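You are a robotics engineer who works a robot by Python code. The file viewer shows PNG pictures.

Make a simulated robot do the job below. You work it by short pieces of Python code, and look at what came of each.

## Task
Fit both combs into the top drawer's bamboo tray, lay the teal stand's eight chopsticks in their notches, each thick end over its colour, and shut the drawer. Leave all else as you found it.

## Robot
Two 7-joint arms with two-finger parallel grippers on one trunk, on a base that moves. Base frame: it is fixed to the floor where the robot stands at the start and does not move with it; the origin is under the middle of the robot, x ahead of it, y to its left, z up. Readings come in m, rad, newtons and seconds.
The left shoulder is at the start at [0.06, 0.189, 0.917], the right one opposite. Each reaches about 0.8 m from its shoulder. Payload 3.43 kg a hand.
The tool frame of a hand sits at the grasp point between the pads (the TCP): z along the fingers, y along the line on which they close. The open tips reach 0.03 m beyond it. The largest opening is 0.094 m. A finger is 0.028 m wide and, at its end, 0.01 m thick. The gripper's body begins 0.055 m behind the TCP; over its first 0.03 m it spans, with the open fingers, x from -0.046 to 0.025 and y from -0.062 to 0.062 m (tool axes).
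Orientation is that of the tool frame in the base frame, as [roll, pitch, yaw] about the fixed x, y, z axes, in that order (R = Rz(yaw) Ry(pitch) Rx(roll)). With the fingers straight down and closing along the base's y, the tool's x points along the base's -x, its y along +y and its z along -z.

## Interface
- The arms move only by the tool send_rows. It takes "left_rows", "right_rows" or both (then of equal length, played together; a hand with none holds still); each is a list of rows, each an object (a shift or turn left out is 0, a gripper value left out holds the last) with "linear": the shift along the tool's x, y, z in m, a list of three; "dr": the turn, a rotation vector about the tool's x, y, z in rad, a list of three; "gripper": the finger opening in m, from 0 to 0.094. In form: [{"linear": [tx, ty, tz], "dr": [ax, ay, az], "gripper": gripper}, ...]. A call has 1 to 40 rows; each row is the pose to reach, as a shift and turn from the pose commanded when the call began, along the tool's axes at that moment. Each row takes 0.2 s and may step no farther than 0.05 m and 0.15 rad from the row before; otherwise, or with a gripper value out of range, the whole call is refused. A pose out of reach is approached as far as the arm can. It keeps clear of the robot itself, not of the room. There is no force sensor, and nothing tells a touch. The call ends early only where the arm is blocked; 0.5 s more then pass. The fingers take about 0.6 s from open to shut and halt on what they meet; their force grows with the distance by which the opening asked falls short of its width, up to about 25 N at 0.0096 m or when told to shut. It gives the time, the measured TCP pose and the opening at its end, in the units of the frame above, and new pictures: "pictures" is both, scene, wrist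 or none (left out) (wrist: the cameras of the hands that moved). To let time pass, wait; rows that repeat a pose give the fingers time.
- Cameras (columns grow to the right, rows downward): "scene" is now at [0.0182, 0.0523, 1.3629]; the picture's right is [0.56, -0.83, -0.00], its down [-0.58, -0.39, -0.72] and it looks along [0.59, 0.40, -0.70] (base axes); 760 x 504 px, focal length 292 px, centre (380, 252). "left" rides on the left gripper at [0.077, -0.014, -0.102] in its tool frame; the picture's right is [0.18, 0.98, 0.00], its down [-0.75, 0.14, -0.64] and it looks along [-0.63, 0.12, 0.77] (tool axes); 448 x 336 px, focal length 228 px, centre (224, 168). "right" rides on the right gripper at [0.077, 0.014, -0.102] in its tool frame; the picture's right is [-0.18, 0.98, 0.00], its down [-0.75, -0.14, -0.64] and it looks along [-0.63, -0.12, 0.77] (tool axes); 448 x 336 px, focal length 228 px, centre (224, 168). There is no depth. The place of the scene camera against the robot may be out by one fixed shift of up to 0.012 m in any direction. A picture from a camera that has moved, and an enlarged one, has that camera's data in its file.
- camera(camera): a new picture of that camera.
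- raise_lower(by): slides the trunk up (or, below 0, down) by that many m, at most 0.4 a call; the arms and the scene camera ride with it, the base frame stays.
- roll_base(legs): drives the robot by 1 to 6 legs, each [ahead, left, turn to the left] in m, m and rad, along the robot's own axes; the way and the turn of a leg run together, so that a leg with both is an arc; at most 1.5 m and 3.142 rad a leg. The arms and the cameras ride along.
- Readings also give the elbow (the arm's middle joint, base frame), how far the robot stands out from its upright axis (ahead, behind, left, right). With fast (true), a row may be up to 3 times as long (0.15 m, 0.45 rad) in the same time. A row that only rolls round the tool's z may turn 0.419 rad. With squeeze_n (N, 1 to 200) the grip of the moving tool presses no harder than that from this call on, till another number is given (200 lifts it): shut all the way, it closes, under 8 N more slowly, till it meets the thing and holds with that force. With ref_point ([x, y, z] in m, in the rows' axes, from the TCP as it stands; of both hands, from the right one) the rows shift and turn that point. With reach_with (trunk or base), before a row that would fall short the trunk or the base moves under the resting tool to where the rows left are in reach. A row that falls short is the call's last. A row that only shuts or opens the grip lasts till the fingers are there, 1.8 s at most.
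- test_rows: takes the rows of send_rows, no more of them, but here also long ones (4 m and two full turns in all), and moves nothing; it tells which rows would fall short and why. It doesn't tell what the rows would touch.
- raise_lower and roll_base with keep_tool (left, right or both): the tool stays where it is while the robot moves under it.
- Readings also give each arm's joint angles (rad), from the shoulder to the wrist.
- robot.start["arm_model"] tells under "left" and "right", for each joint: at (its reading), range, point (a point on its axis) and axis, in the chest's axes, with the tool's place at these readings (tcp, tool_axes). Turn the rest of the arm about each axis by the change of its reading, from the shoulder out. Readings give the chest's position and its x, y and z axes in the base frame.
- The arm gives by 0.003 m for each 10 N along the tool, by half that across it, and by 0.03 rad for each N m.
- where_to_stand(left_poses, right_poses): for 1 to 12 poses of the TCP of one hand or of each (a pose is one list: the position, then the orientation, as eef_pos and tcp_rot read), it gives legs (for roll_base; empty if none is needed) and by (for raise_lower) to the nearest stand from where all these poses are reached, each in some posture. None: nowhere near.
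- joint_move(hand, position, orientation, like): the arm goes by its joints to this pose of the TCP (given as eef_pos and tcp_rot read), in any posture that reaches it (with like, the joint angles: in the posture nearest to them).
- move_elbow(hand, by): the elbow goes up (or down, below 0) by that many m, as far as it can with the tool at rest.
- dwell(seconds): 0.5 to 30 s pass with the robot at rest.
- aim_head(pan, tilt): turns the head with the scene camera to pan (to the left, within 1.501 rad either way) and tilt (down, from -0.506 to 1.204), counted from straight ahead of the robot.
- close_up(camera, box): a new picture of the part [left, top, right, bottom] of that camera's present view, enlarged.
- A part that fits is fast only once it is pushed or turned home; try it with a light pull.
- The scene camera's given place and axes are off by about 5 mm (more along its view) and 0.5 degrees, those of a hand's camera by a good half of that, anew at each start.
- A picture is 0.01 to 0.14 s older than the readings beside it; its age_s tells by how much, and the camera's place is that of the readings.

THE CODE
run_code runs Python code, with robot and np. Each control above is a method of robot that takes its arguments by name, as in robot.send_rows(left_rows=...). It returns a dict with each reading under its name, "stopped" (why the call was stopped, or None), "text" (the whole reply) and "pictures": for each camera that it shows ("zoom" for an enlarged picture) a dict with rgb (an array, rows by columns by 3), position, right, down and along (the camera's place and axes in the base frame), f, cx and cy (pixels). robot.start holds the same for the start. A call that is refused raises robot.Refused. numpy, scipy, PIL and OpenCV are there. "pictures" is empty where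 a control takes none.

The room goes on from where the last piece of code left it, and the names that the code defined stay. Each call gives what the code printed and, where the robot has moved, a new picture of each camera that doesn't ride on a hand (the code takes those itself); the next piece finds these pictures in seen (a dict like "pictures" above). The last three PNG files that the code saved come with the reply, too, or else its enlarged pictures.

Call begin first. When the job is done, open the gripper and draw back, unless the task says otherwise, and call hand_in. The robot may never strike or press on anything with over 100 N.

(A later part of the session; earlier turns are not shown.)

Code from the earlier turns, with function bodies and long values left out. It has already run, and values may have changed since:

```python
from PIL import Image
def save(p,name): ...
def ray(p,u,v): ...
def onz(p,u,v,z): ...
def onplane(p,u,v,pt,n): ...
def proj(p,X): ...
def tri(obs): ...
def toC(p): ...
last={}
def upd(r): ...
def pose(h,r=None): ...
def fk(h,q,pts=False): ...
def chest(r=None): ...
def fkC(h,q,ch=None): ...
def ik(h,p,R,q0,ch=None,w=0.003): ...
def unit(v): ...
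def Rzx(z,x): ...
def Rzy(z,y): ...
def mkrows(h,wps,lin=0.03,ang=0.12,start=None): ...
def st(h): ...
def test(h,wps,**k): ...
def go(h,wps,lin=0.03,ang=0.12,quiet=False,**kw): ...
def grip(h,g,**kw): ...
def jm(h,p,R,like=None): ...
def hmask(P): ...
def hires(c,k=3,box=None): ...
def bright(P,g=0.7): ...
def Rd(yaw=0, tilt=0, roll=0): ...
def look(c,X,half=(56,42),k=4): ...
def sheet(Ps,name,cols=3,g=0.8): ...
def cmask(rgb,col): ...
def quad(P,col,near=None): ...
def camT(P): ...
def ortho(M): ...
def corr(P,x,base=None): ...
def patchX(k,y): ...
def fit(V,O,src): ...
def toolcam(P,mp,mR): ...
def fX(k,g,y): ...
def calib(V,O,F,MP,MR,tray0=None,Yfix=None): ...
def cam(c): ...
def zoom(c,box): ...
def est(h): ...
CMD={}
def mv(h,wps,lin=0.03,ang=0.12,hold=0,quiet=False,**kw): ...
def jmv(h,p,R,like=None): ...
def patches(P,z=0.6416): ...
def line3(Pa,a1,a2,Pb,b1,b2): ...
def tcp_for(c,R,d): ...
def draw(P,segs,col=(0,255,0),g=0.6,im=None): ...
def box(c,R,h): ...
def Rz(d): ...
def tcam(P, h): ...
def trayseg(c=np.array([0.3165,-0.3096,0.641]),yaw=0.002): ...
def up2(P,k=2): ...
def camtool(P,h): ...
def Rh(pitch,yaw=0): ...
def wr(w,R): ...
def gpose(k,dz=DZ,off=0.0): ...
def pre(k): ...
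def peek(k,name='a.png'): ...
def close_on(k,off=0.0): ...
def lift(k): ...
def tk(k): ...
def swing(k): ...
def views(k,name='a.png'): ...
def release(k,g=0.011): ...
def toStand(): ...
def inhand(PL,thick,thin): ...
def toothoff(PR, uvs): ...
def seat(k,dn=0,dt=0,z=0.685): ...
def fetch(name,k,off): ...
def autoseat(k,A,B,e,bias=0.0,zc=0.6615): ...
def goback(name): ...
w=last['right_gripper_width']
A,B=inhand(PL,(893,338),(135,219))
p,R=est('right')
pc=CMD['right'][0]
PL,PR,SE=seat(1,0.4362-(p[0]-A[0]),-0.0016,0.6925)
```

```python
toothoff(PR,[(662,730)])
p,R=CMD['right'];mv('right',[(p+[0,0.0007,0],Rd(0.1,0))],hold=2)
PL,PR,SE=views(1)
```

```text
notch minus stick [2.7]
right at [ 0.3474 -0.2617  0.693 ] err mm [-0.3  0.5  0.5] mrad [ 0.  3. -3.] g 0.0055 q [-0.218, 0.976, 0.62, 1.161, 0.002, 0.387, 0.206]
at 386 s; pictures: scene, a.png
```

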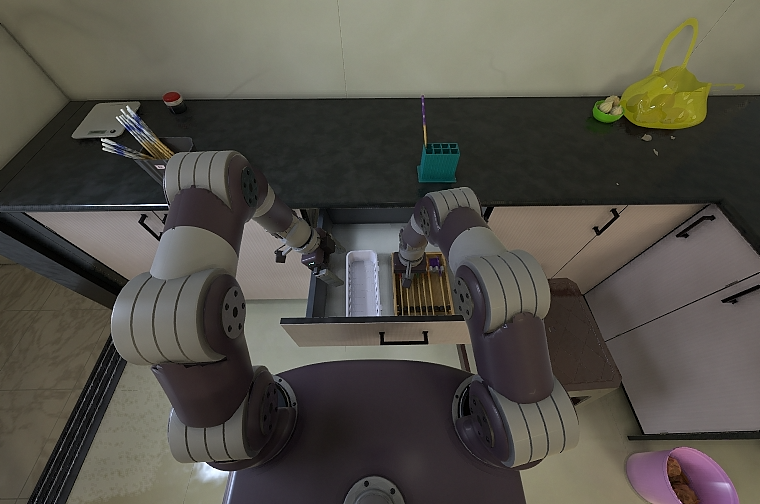

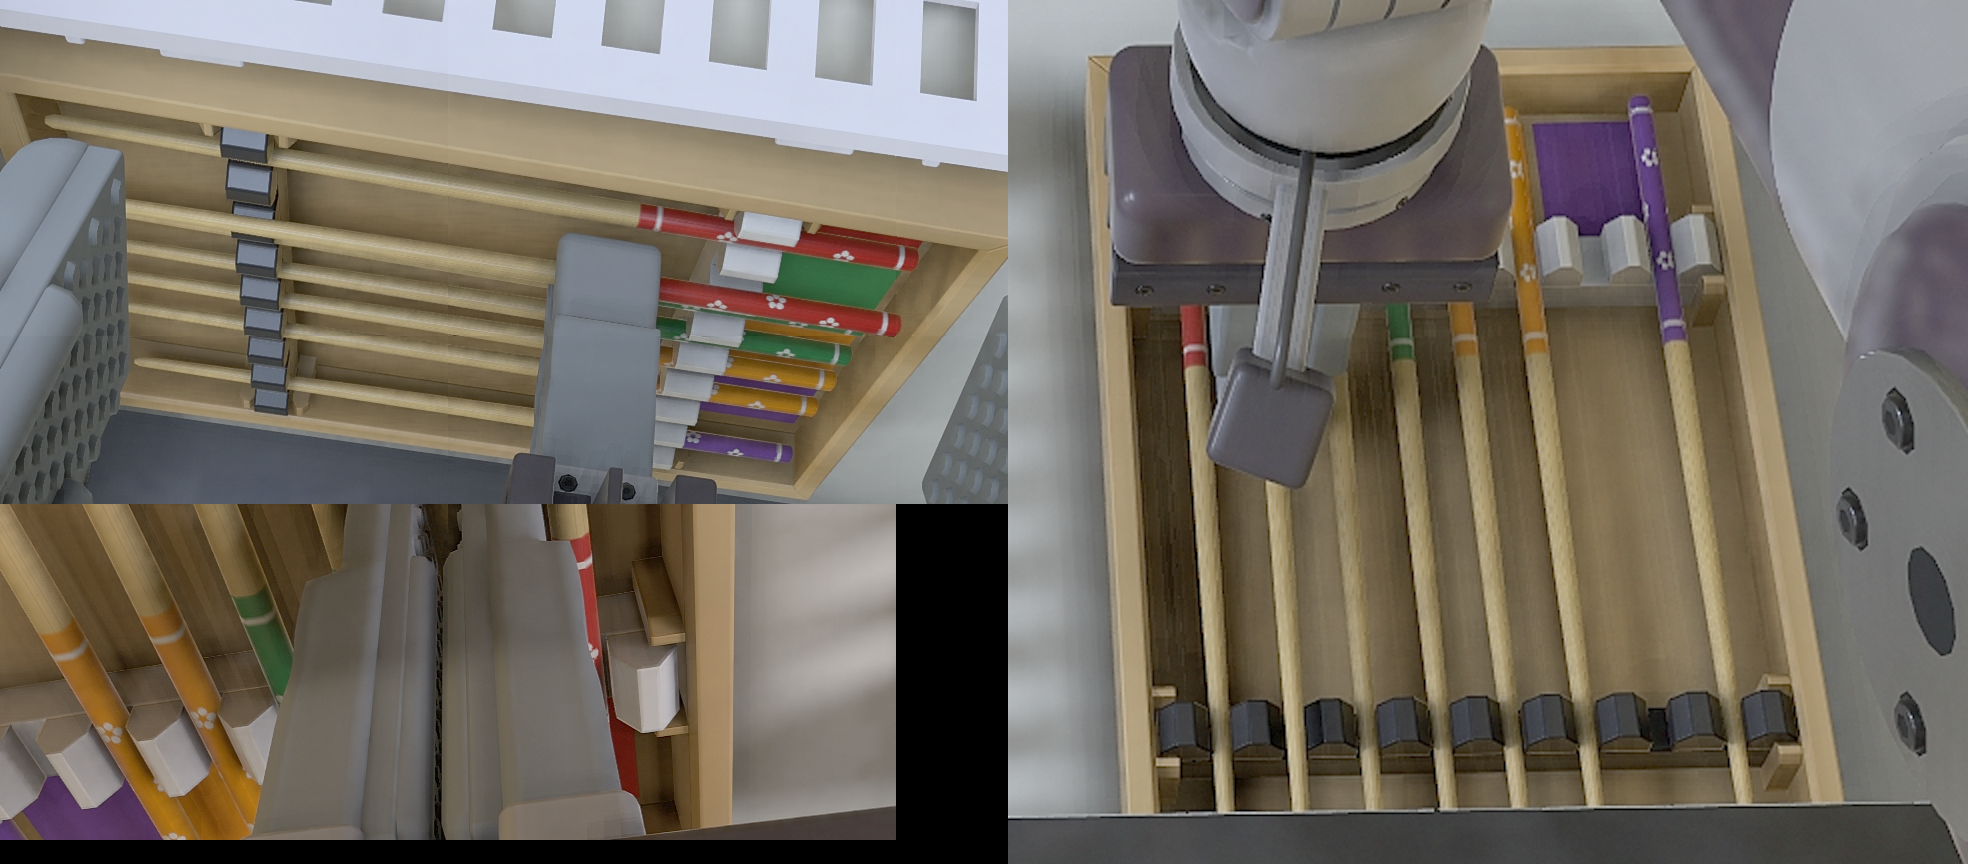

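```python
p,R=CMD['right'];mv('right',[(p+[0,0.0004,0],R)],hold=1)
release(1,0.009)
P=goback('Bpurple')
```

```text
right at [ 0.3472 -0.26    0.6947] err mm [-0.5  1.8  2.2] mrad [ 0.  3. -2.] g 0.0055 q [-0.22, 0.972, 0.62, 1.162, 0.002, 0.387, 0.208]
right grip 0.0081 None
right at [ 0.3458 -0.3482  0.8954] err mm [1.3 1.8 0.4] mrad [ 3.  3. -2.] g 0.0163 q [-0.01, 0.428, 0.55, 1.491, 0.005, 0.674, -0.005]
right at [ 0.4913 -0.3515  1.0314] err mm [1.3 0.3 1.4] mrad [-5.  5.  1.] g 0.0163 q [-0.009, 0.258, 0.97, 1.457, 0.005, -1.112, -0.007]
right at [ 0.5317 -0.3025  1.0246] err mm [-0.2  0.8  1.5] mrad [-0. -3. -0.] g 0.0163 q [-0.143, 0.365, 0.826, 1.346, 0.222, -0.812, -0.305]
right at [ 0.6218 -0.3051  1.0097] err mm [1.2 0.9 1.8] mrad [ 1. -2. -2.] g 0.0163 q [-0.113, 0.726, 0.621, 0.986, 0.229, -0.609, -0.346]
at 397 s; pictures: scene, b.png, a.png
```

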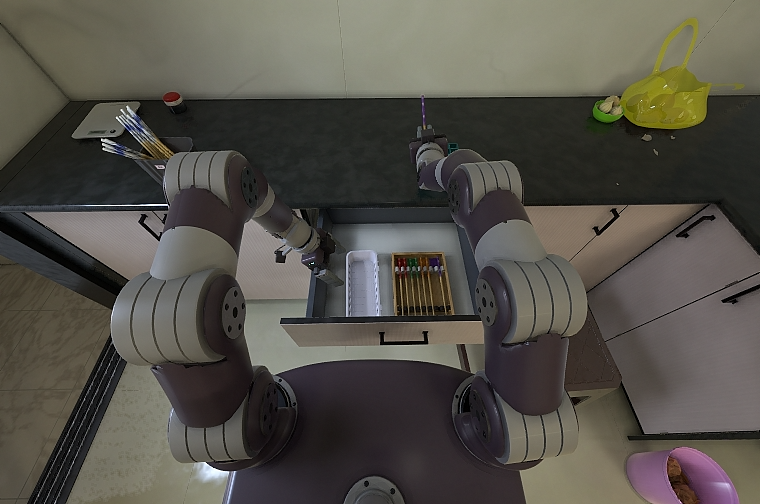

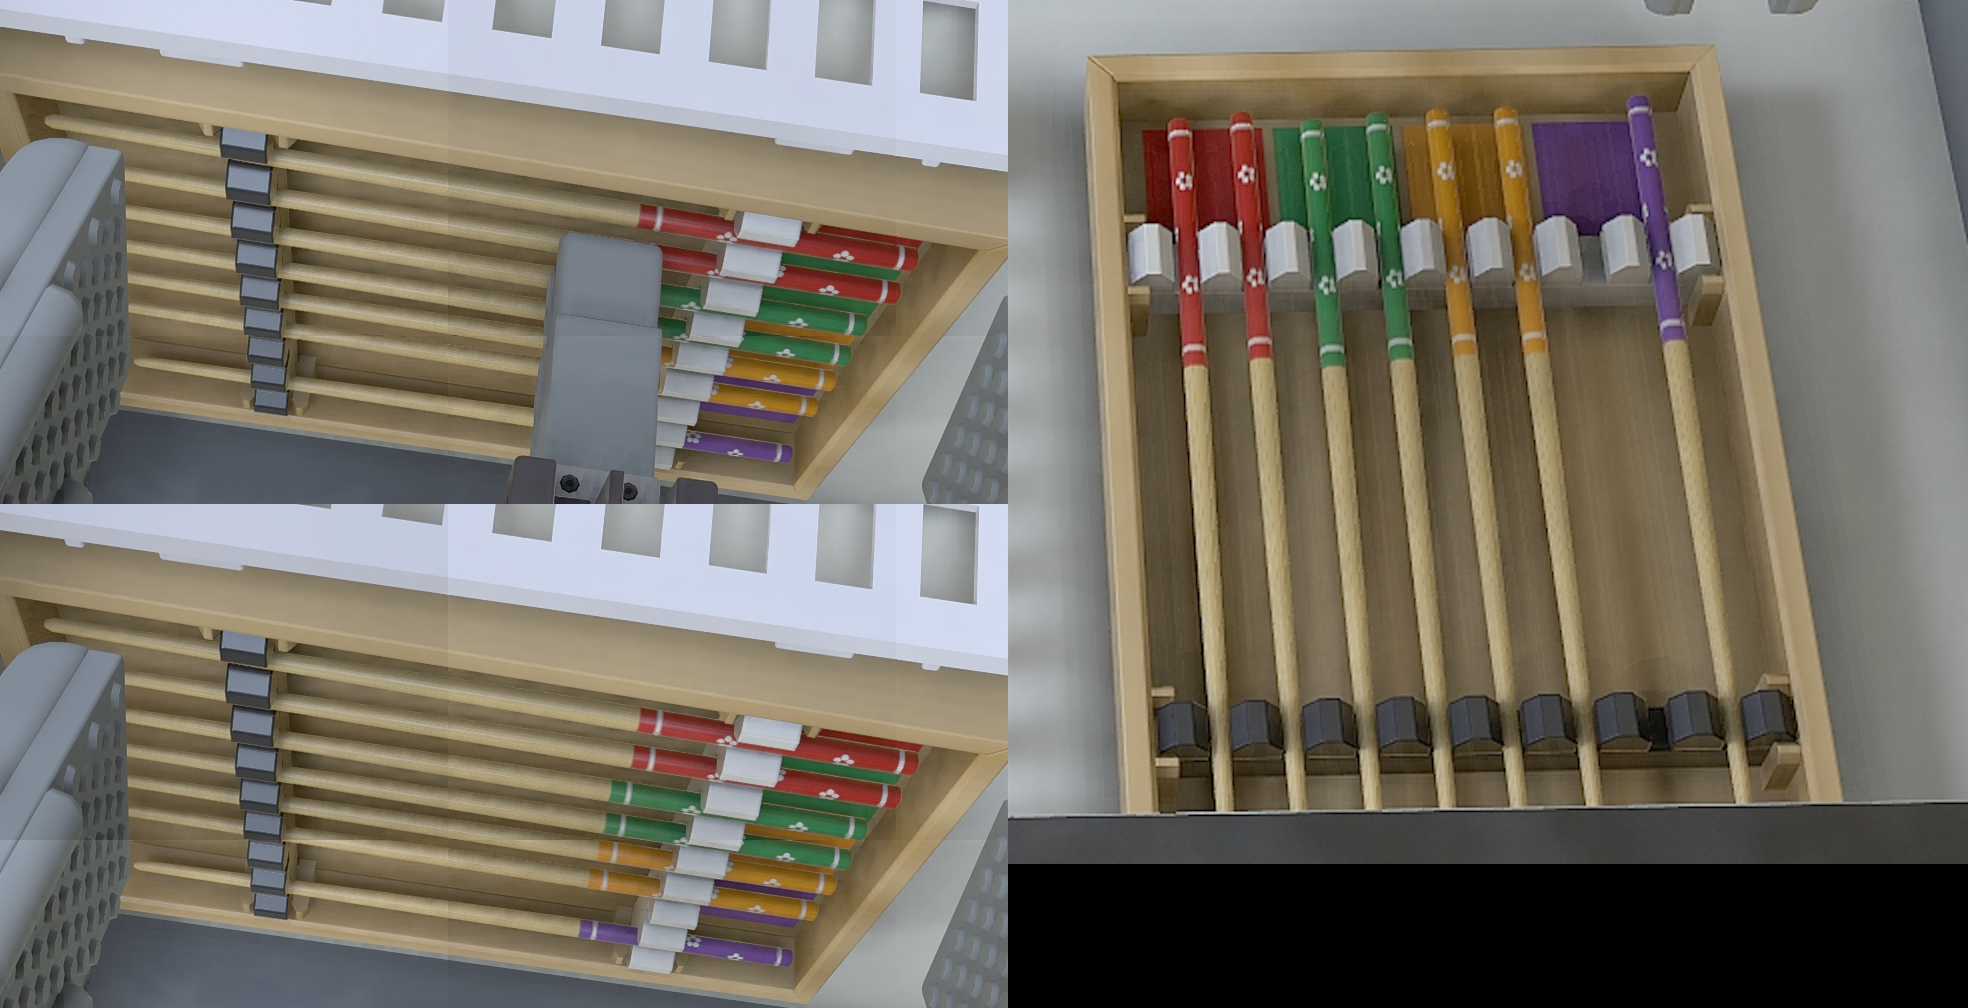

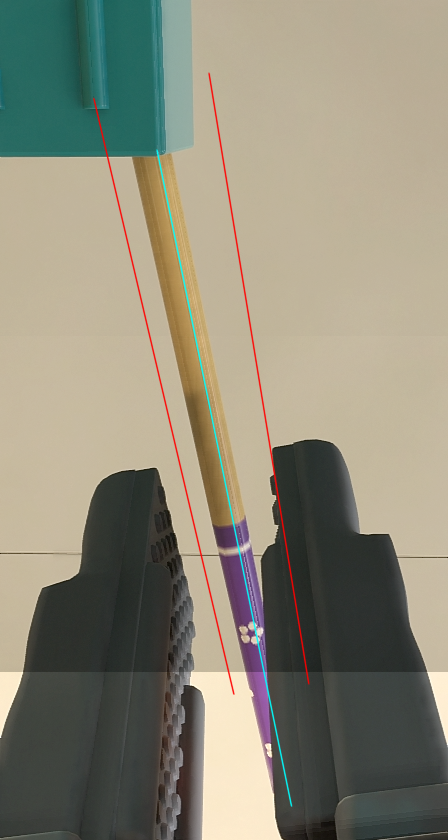

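```python
TC=-0.3085;NG=0.3465
PL,PR,SE=fetch('Bpurple',6,-0.001)
```

```text
right at [ 0.6442 -0.3072  1.006 ] err mm [0.5 0.5 1.9] mrad [ 1. -3. -2.] g 0.0163 q [-0.105, 0.838, 0.546, 0.883, 0.239, -0.543, -0.363]
right grip 0.0054 None
right at [ 0.5983 -0.2889  1.1277] err mm [ 1.7  0.6 -0.7] mrad [-1. -2. -1.] g 0.0054 q [-0.154, 0.457, 0.541, 1.168, 0.396, -0.459, -0.51]
right at [ 0.3483 -0.3496  0.8942] err mm [ 1.8  0.4 -0.8] mrad [ 1. -1.  0.] g 0.0054 q [-0.007, 0.445, 0.529, 1.496, 0.003, 0.67, 0.002]
right at [ 0.3461 -0.357   0.7259] err mm [-0.4 -1.   0.9] mrad [ 1. -1.  0.] g 0.0054 q [0.01, 0.85, 0.632, 1.283, 0.005, 0.375, -0.026]
right at [ 0.3476 -0.3565  0.6987] err mm [ 1.1 -0.5 -0.3] mrad [ 1. -0. -0.] g 0.0054 q [0.009, 0.939, 0.627, 1.22, 0.005, 0.354, -0.024]
at 412 s; pictures: scene, a.png, b.png
```

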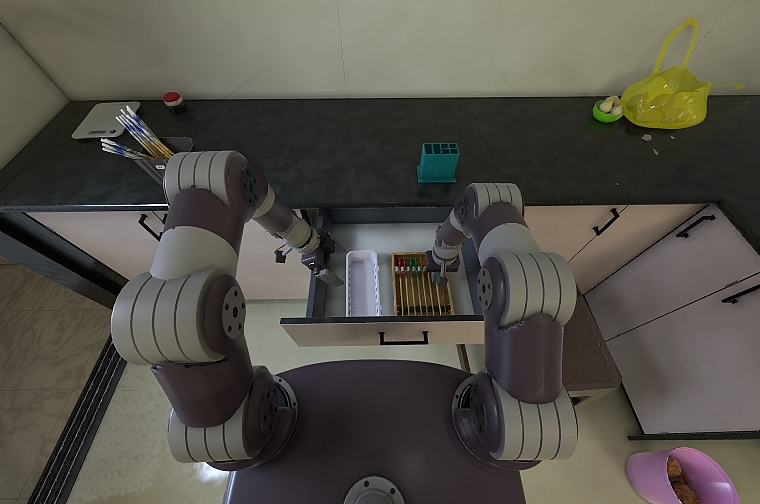

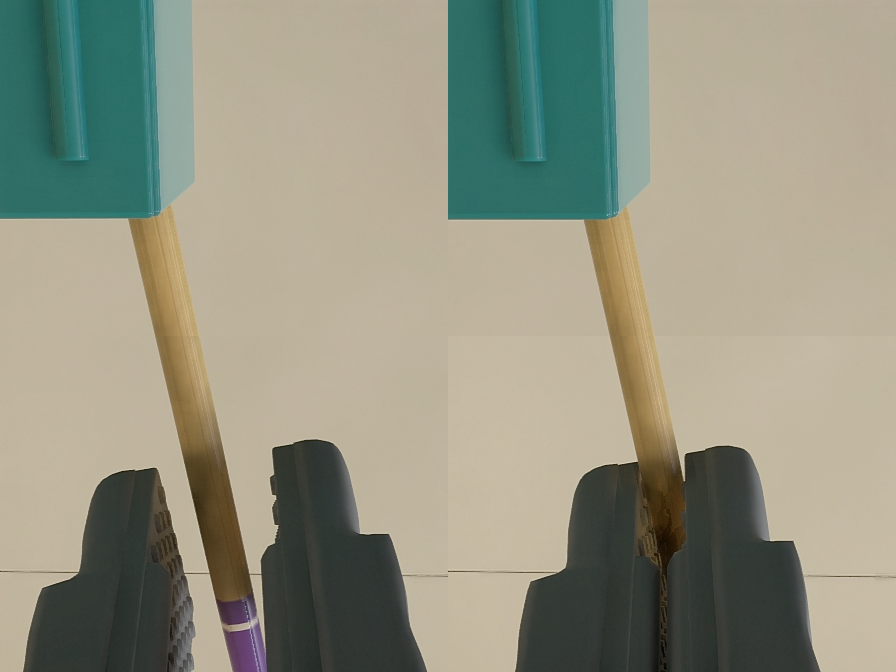

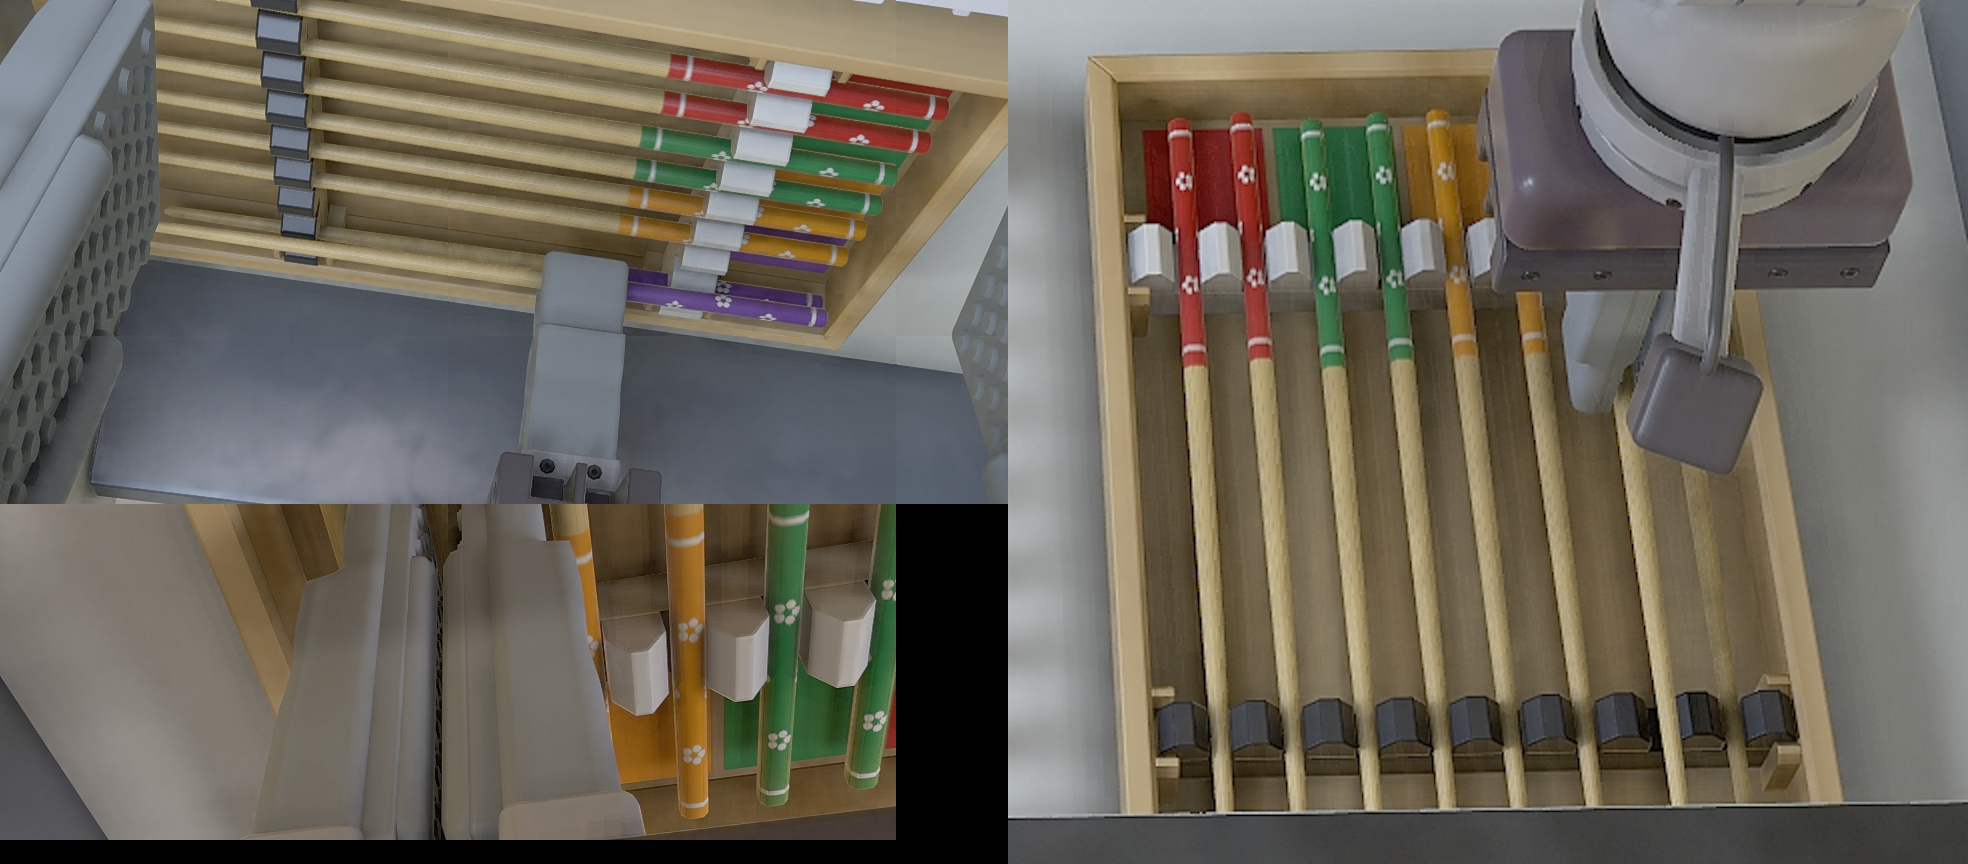

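```python
A,B=inhand(PL,(827,318),(165,232))
e=toothoff(PR,[(646,714),(746,701),(846,687)])
PL,PR,SE=seat(6,0,0,0.6928)
```

```text
thick [ 0.4355 -0.3565  0.672 ] [-0.0879 -0.      0.0267] thin [ 0.2051 -0.3565  0.6759] [ 0.1425 -0.0001  0.0228]
notch minus stick [ 0.6  0.1 -0.8]
right at [ 0.3481 -0.3562  0.6939] err mm [ 1.6 -0.2  1.1] mrad [ 1. -1. -1.] g 0.0054 q [0.007, 0.958, 0.625, 1.206, 0.005, 0.351, -0.023]
at 413 s; pictures: scene, a.png
```

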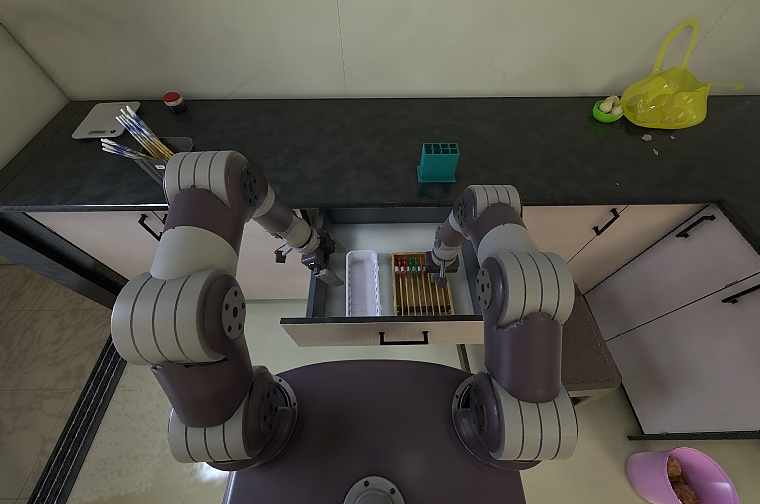

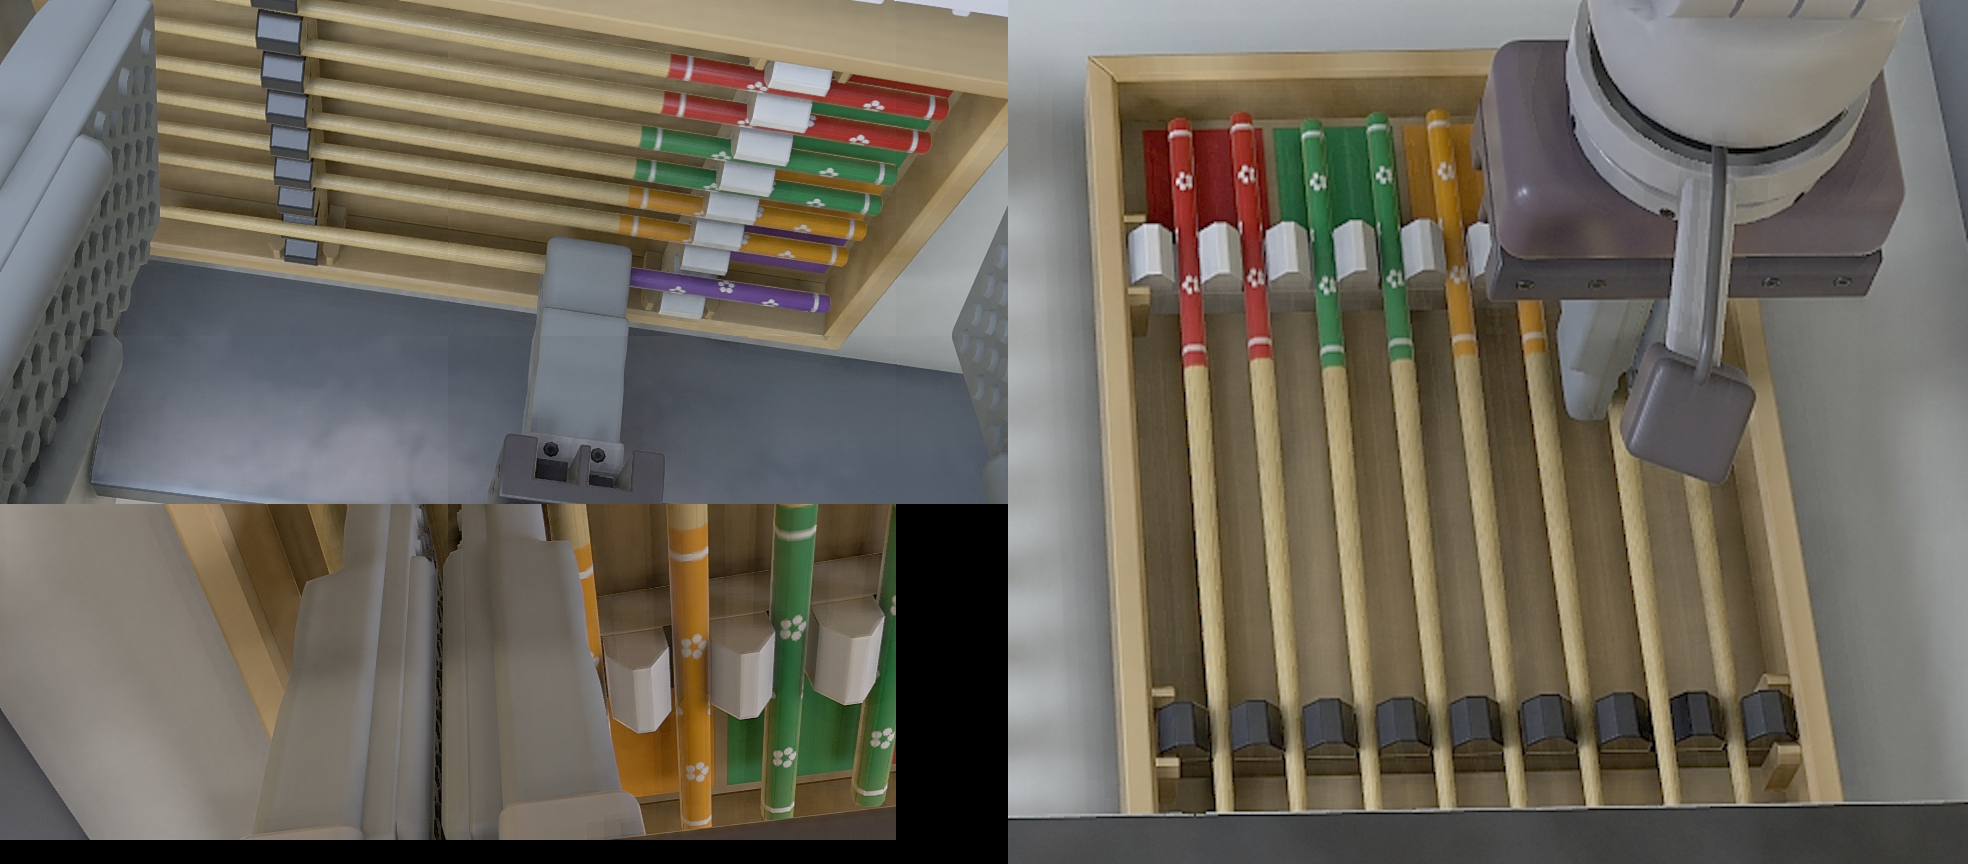

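```python
release(6,0.009)
mv('right',[([0.27,-0.31,0.895],Rd(0,10),0.094)],lin=0.03,hold=1)
PT=hires('right',5,(120,0,330,200));save(bright(PT,0.7),'a.png')
```

```text
right grip 0.0087 None
right at [ 0.346  -0.348   0.8945] err mm [-0.5  2.  -0.5] mrad [-0. -1.  2.] g 0.0155 q [-0.012, 0.438, 0.532, 1.504, 0.0, 0.665, -0.002]
right at [ 0.2686 -0.3119  0.8946] err mm [-1.4 -1.9 -0.4] mrad [-1. -2. -1.] g 0.0941 q [-0.112, 0.328, 0.578, 1.67, 0.024, 0.735, 0.082]
at 418 s; pictures: scene, b.png, a.png
```

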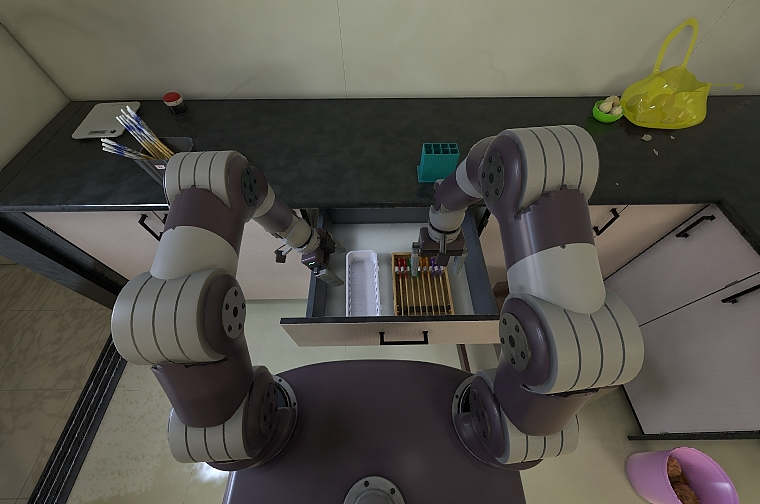

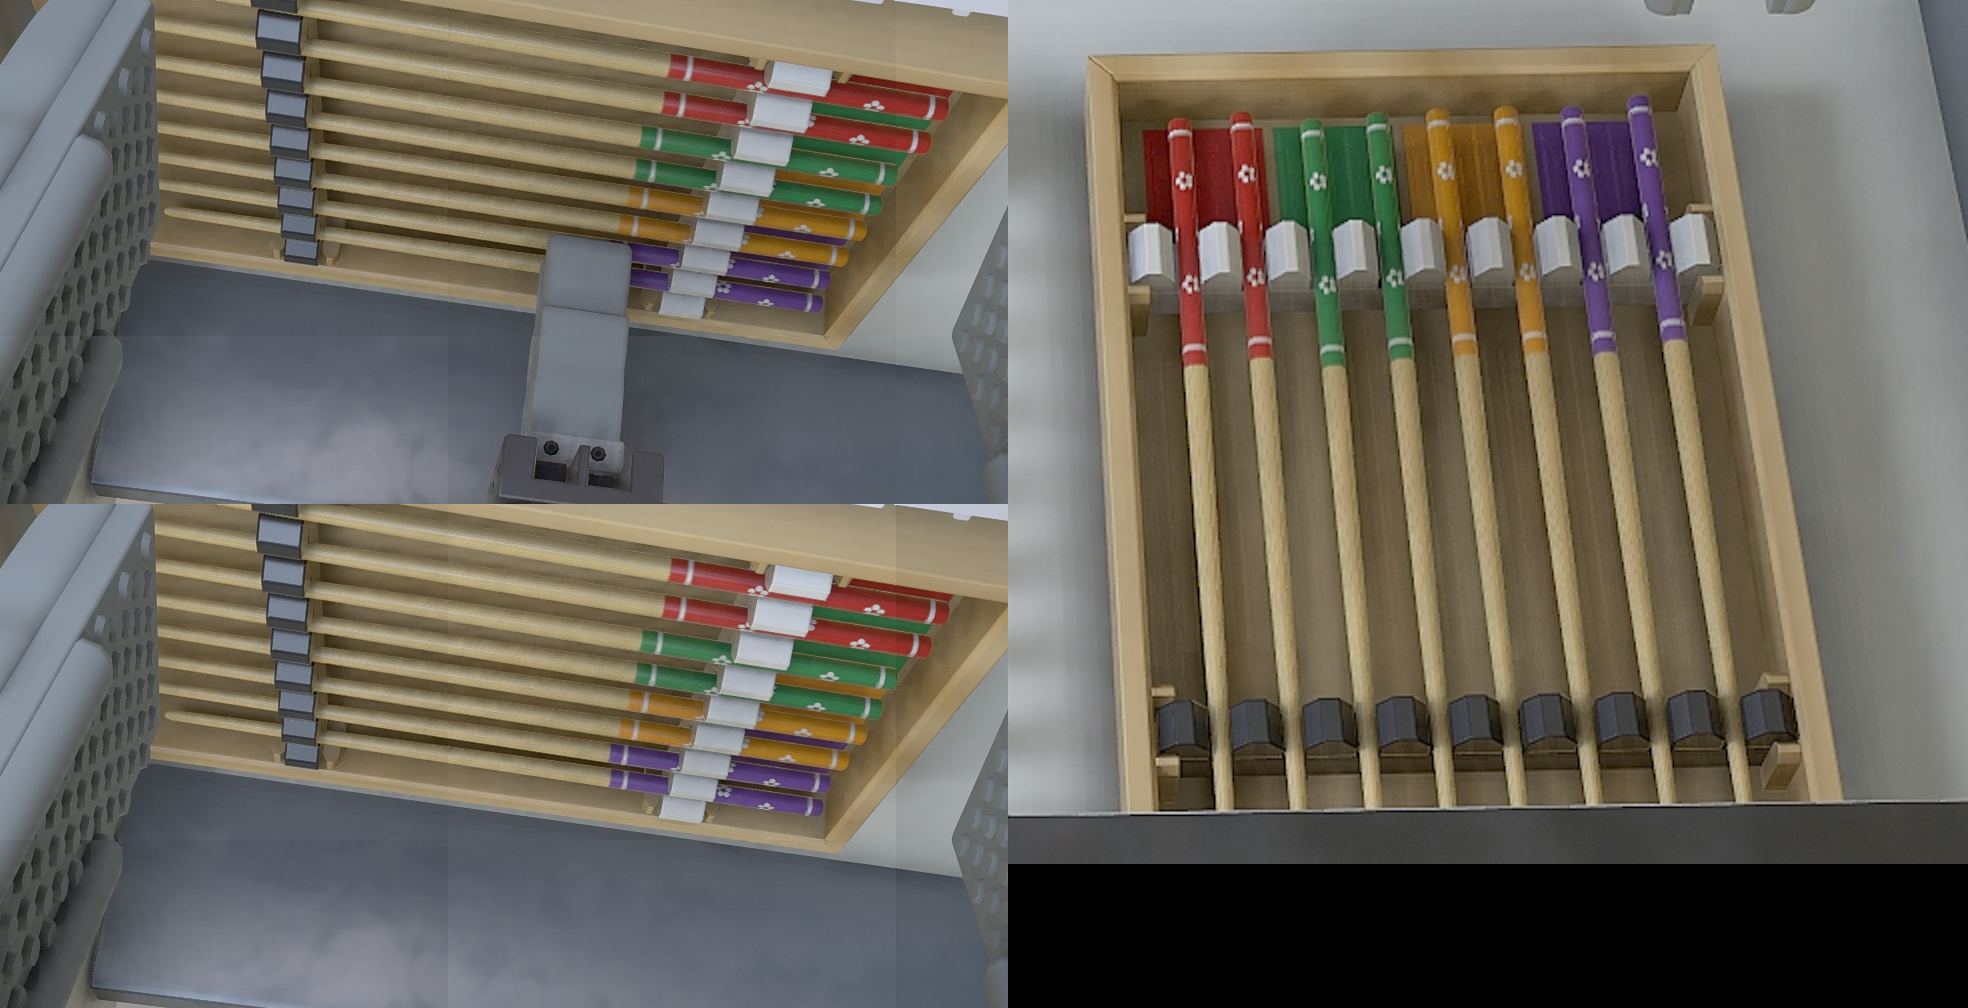

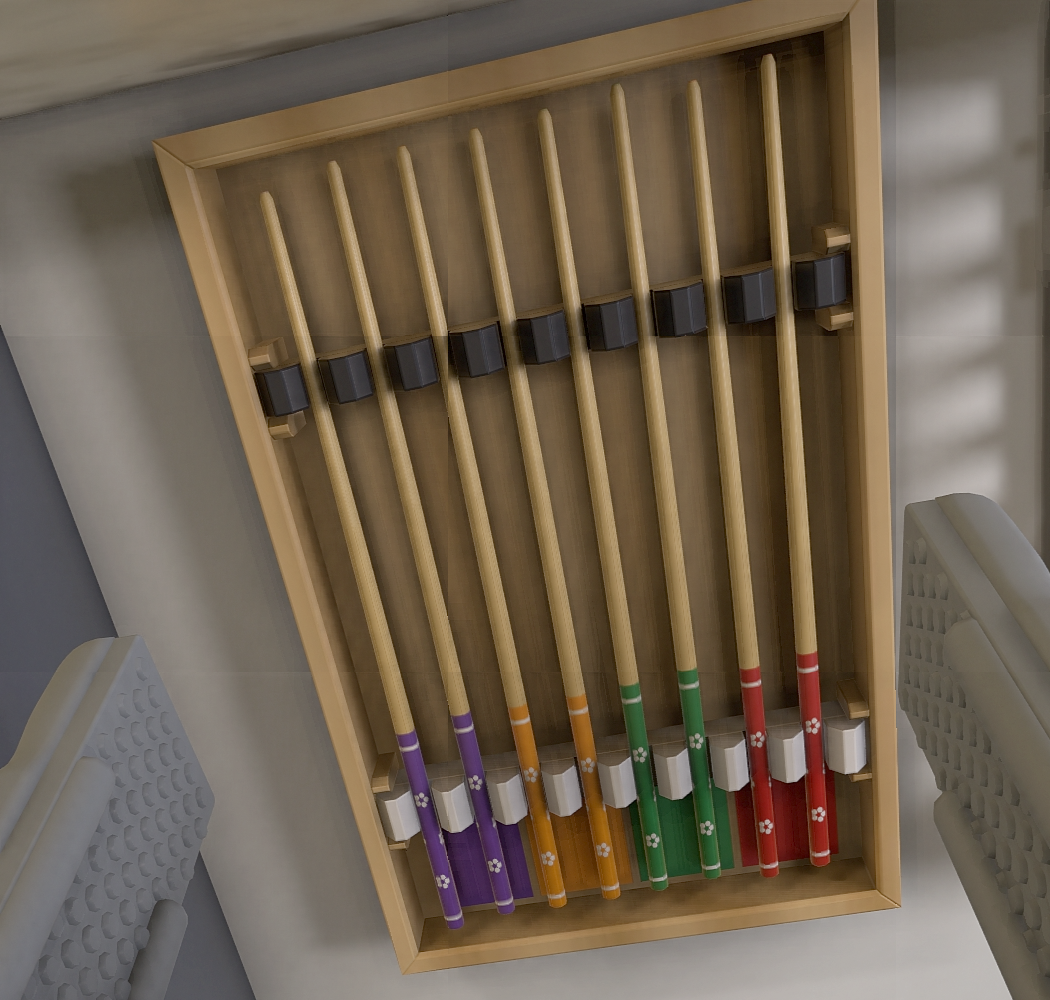

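```python
mv('left',[([0.30,0.0,0.90],Rd(-85,-12)),([0.24,0.12,0.97],Rd(-40,0)),([0.20,0.14,1.0],Rd(0,0))],lin=0.03)
mv('right',[([0.27,-0.35,0.97],Rd(0,0),0.05)],lin=0.03)
r=upd(robot.roll_base(legs=[[-0.23,0,0]]));print(r['stopped']);st('left');st('right')
upd(robot.aim_head(pan=0,tilt=0.85))
RH=Rzx([1,0,0],[0,1,0])
print(ik('right',np.array([0.06,-0.25,0.93]),RH,np.array([-0.4,0.8,1.0,1.4,0.4,-1.6,1.6])))
```

```text
left at [0.1991 0.1395 0.9993] err mm [-0.9 -0.5 -0.7] mrad [ 1. -2.  4.] g 0.0943 q [0.41, -0.059, 0.403, 2.065, 0.002, 0.73, -0.396]
right at [ 0.2717 -0.3505  0.97  ] err mm [ 1.7 -0.5  0. ] mrad [-0.  5. -0.] g 0.0584 q [-0.003, 0.086, 0.529, 1.798, 0.0, 0.733, -0.007]
None
left p [-0.0321  0.1425  0.9997] z [ 0.004  0.001 -1.   ] x [-1.     0.003 -0.004] g 0.0943 q [0.41, -0.059, 0.401, 2.066, 0.002, 0.73, -0.4] chest [-0.356 -0.155  1.086]
right p [ 0.041  -0.3491  0.9706] z [-0.004 -0.004 -1.   ] x [-1.    -0.     0.004] g 0.0503 q [-0.005, 0.086, 0.529, 1.798, -0.003, 0.733, -0.003] chest [-0.356 -0.155  1.086]
(array([-0.5682,  0.4245,  1.1346,  1.8715,  0.5735, -1.8157,  1.7261]), np.float64(3.7850990254584514e-05))
at 427 s; pictures: scene
```

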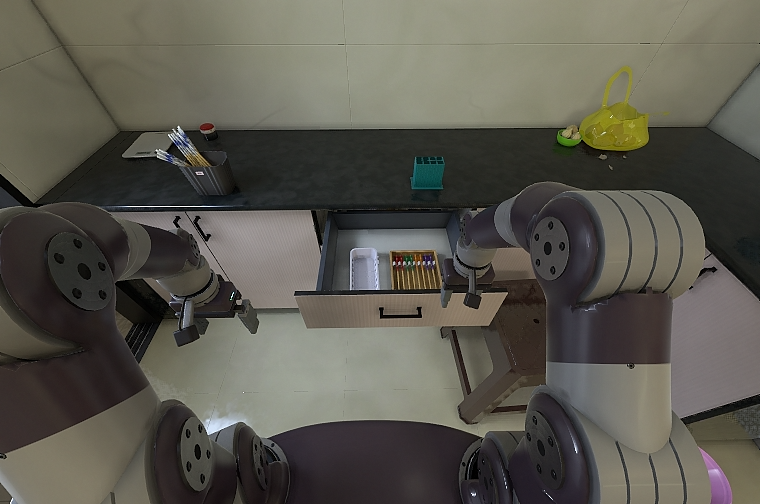

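```python
jmv('right',[0.12,-0.26,0.98],RH,like=[-0.4,0.5,1.0,1.7,0.4,-1.6,1.6])
r=upd(robot.raise_lower(by=-0.08));st('right')
CMD['right']=est('right')
W=[([0.06,-0.24,0.88],RH),([0.06,-0.228,0.735],RH,0.05)]
test('right',W+[([0.107,-0.228,0.735],RH),([0.36,-0.228,0.735],RH)])
```

```text
right p [ 0.1198 -0.259   0.9799] z [ 1.    -0.    -0.003] x [ 0.     1.    -0.003] g 0.0503 q [-0.394, 0.26, 1.012, 1.897, 0.382, -1.593, 1.58] chest [-0.355 -0.155  1.086]
   est err [0.5 0.8 0.8]
right p [ 0.1207 -0.2585  0.9007] z [ 1.    -0.001  0.003] x [ 0.001  1.    -0.001] g 0.0503 q [-0.396, 0.286, 1.005, 1.895, 0.382, -1.614, 1.587] chest [-0.355 -0.156  1.009]
every row is in reach
at 431 s; pictures: scene
```

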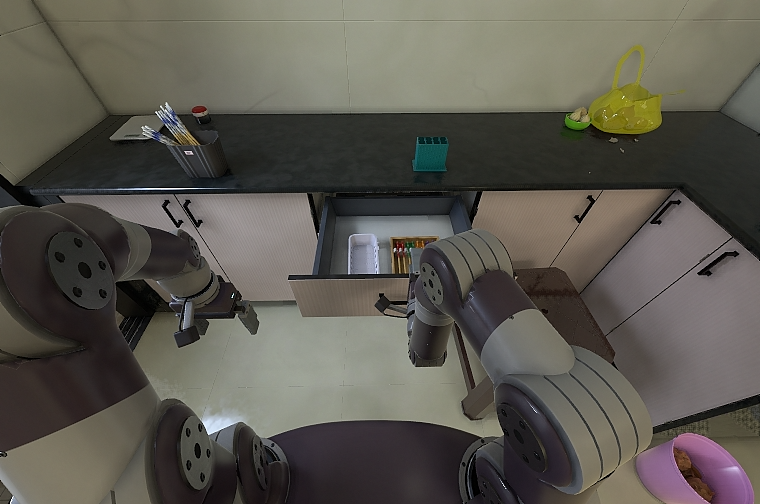

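```python
mv('right',W,lin=0.025,hold=1)
P=cam('right')
Image.fromarray(draw(P,[([0.1165,-0.165,0.7345],[0.1165,-0.291,0.7345])],g=0.8)).save('a.png')
```

```text
right at [ 0.0569 -0.2273  0.7338] err mm [-3.1  0.7 -1.2] mrad [-1. -1. -0.] g 0.0503 q [-0.679, 0.874, 1.222, 1.361, 0.689, -1.82, 1.77]
at 433 s; pictures: scene, a.png
```

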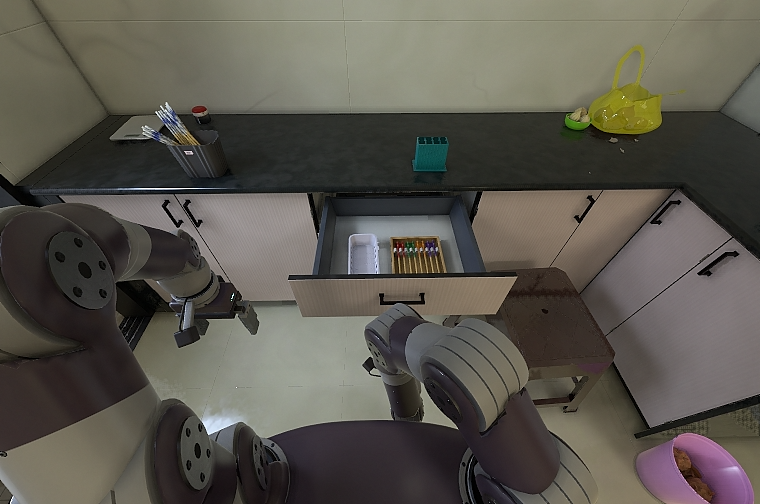

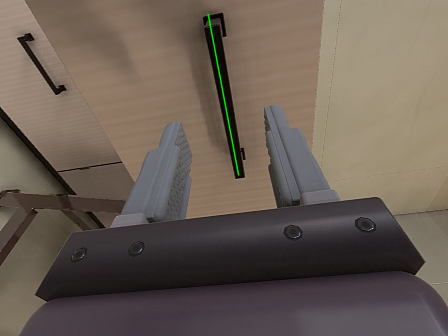

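```python
mv('right',[([0.1075,-0.2285,0.7345],RH)],lin=0.012,hold=1)
save(cam('right'),'a.png')
grip('right',0.0,squeeze_n=25)
def push(d,n):
    p,R=CMD['right'];s=(1-np.cos(np.pi*np.arange(1,n+1)/n))/2
    return mv('right',[(p+[d*x,0.004*d*x,0],R) for x in s],lin=0.03,hold=1)
push(0.09,16)
save(bright(hires('scene',6,(340,190,480,280)),0.6),'b.png')
```

```text
right at [ 0.1067 -0.2282  0.7355] err mm [-0.8  0.3  1. ] mrad [-2.  1.  0.] g 0.0503 q [-0.543, 0.888, 1.14, 1.311, 0.538, -1.742, 1.67]
right grip 0.0099 None
right at [ 0.1974 -0.2285  0.7354] err mm [-0.1 -0.3  0.9] mrad [ 0. -5.  1.] g 0.0099 q [-0.396, 0.995, 0.967, 1.134, 0.382, -1.534, 1.555]
at 439 s; pictures: scene, a.png, b.png
```

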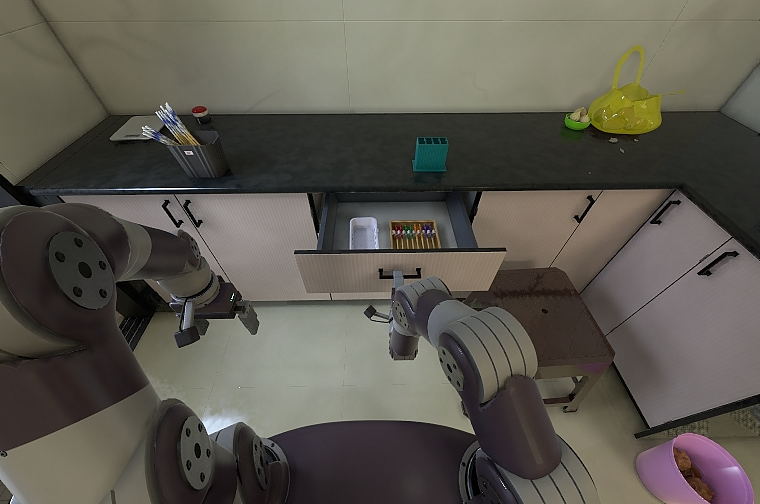

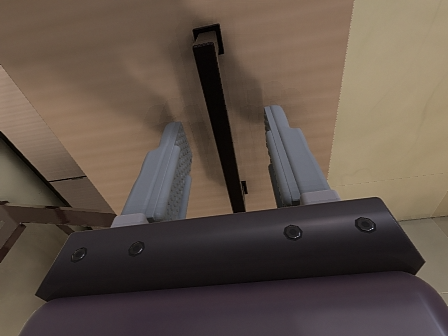

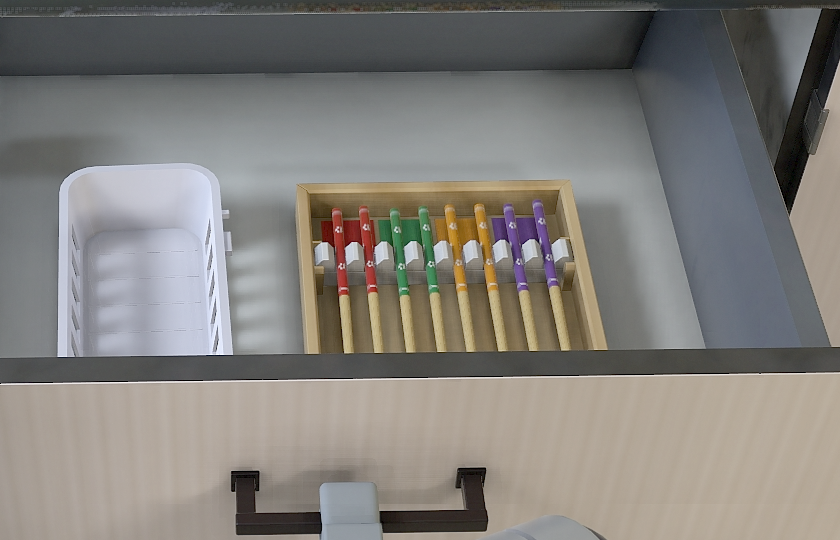

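```python
push(0.12,20)
r=upd(robot.roll_base(legs=[[0.15,0,0]],keep_tool='right'));print(r['stopped']);st('right');st('left')
CMD['right']=est('right')
save(bright(hires('scene',6,(340,190,480,290)),0.6),'b.png');save(cam('right'),'a.png')
```

```text
right at [ 0.3164 -0.2281  0.735 ] err mm [-1.1 -0.4  0.5] mrad [ 0. -5. -1.] g 0.0099 q [-0.293, 1.264, 0.663, 0.813, 0.302, -1.189, 1.454]
None
right p [ 0.3194 -0.2287  0.7349] z [ 1.    -0.001  0.005] x [0.001 1.    0.001] g 0.0099 q [-0.449, 0.948, 1.042, 1.183, 0.431, -1.602, 1.585] chest [-0.203 -0.157  1.01 ]
left p [0.123  0.1388 0.9201] z [ 0.002 -0.002 -1.   ] x [-1.     0.005 -0.002] g 0.0943 q [0.41, -0.054, 0.401, 2.072, 0.0, 0.721, -0.4] chest [-0.203 -0.157  1.01 ]
at 447 s; pictures: scene, b.png, a.png
```

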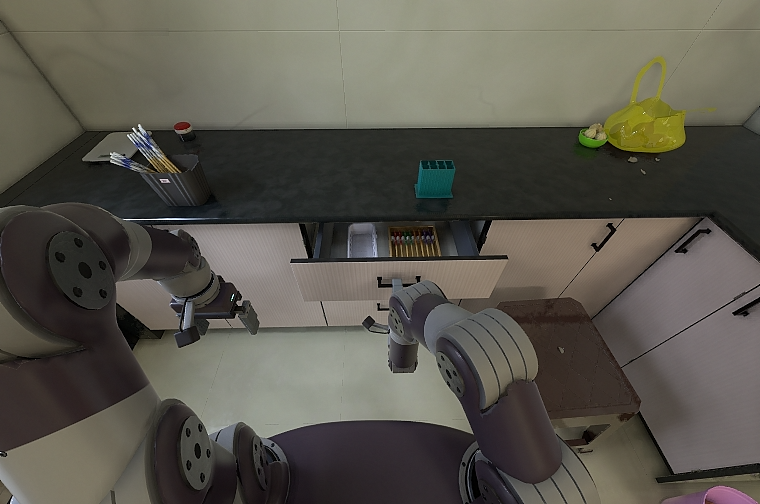

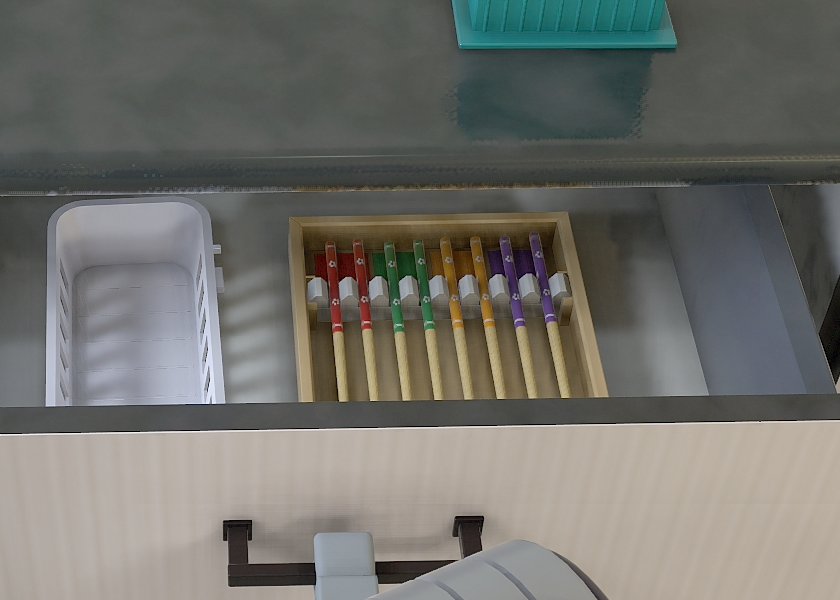

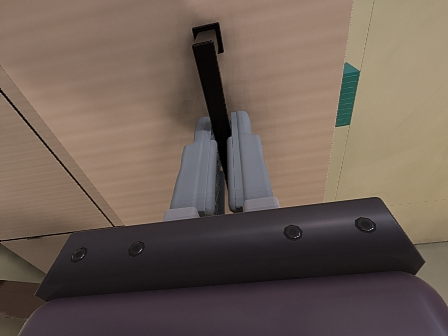

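```python
push(0.487-CMD['right'][0][0],28)
for i in range(5):
    p,R=CMD['right'];mv('right',[(p+[0.0035,0,0],R)],lin=0.002,hold=1)
    if CMD['right'][0][0]-est('right')[0][0]>0.003: break
save(cam('right'),'a.png')
```

```text
right at [ 0.4894 -0.2275  0.7354] err mm [ 2.4 -0.1  0.1] mrad [ 1.  0. -1.] g 0.0099 q [-0.291, 1.323, 0.606, 0.737, 0.305, -1.119, 1.433]
right at [ 0.4931 -0.2278  0.736 ] err mm [ 2.6 -0.3  0.7] mrad [0. 2. 0.] g 0.0099 q [-0.29, 1.333, 0.593, 0.726, 0.304, -1.107, 1.431]
right at [ 0.4947 -0.2278  0.7351] err mm [ 0.7 -0.3 -0.2] mrad [1. 1. 0.] g 0.0099 q [-0.286, 1.346, 0.583, 0.716, 0.304, -1.098, 1.429]
right at [ 0.4957 -0.2271  0.7359] err mm [-1.8  0.4  0.6] mrad [1. 1. 1.] g 0.0099 q [-0.286, 1.356, 0.574, 0.705, 0.304, -1.087, 1.426]
right at [ 0.4958 -0.2269  0.7356] err mm [-5.2  0.5  0.3] mrad [1. 1. 0.] g 0.0099 q [-0.286, 1.361, 0.571, 0.702, 0.304, -1.084, 1.426]
at 455 s; pictures: scene, a.png
```

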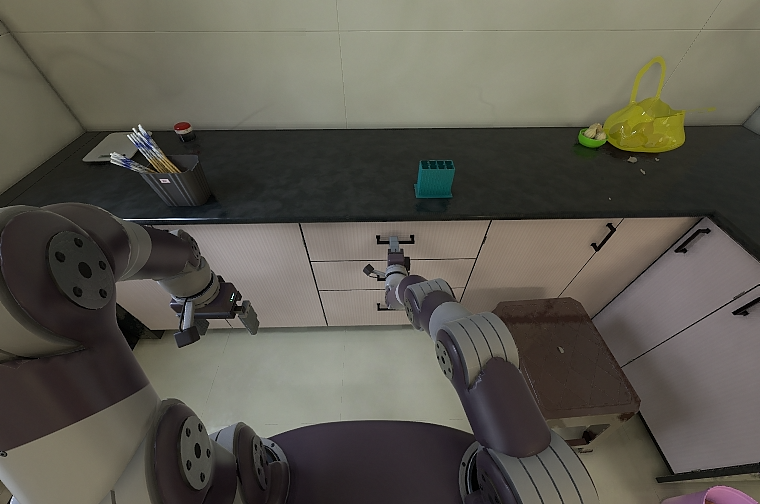

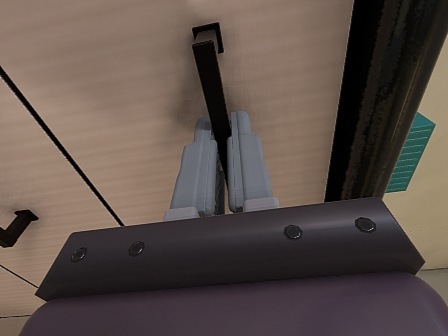

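```python
p,R=CMD['right'];mv('right',[(p+[-0.0025,0,0],R)],lin=0.002)
grip('right',0.05)
p,R=CMD['right'];mv('right',[(p+[-0.05,0,0],R),([0.40,-0.228,0.735],RH,0.094)],lin=0.015,hold=1)
P=hires('right',3,(0,0,448,224));save(bright(P,0.8),'a.png')
mv('right',[([0.30,-0.30,0.78],RH),([0.26,-0.38,0.88],RH)],lin=0.03)
save(hires('scene',4,(280,140,520,340)),'b.png')
```

```text
right at [ 0.4956 -0.2271  0.7356] err mm [-2.9  0.3  0.3] mrad [1. 1. 0.] g 0.0099 q [-0.286, 1.358, 0.572, 0.705, 0.305, -1.087, 1.426]
right grip 0.0499 None
right at [ 0.4    -0.2278  0.7347] err mm [-0.   0.2 -0.3] mrad [-2. -0.  1.] g 0.0937 q [-0.354, 1.075, 0.876, 0.995, 0.34, -1.388, 1.504]
right at [ 0.2588 -0.3806  0.8796] err mm [-1.2 -0.6 -0.4] mrad [-1.  1.  2.] g 0.0937 q [0.148, 0.239, 1.185, 1.836, -0.171, -1.686, 1.55]
at 461 s; pictures: scene, a.png, b.png
```

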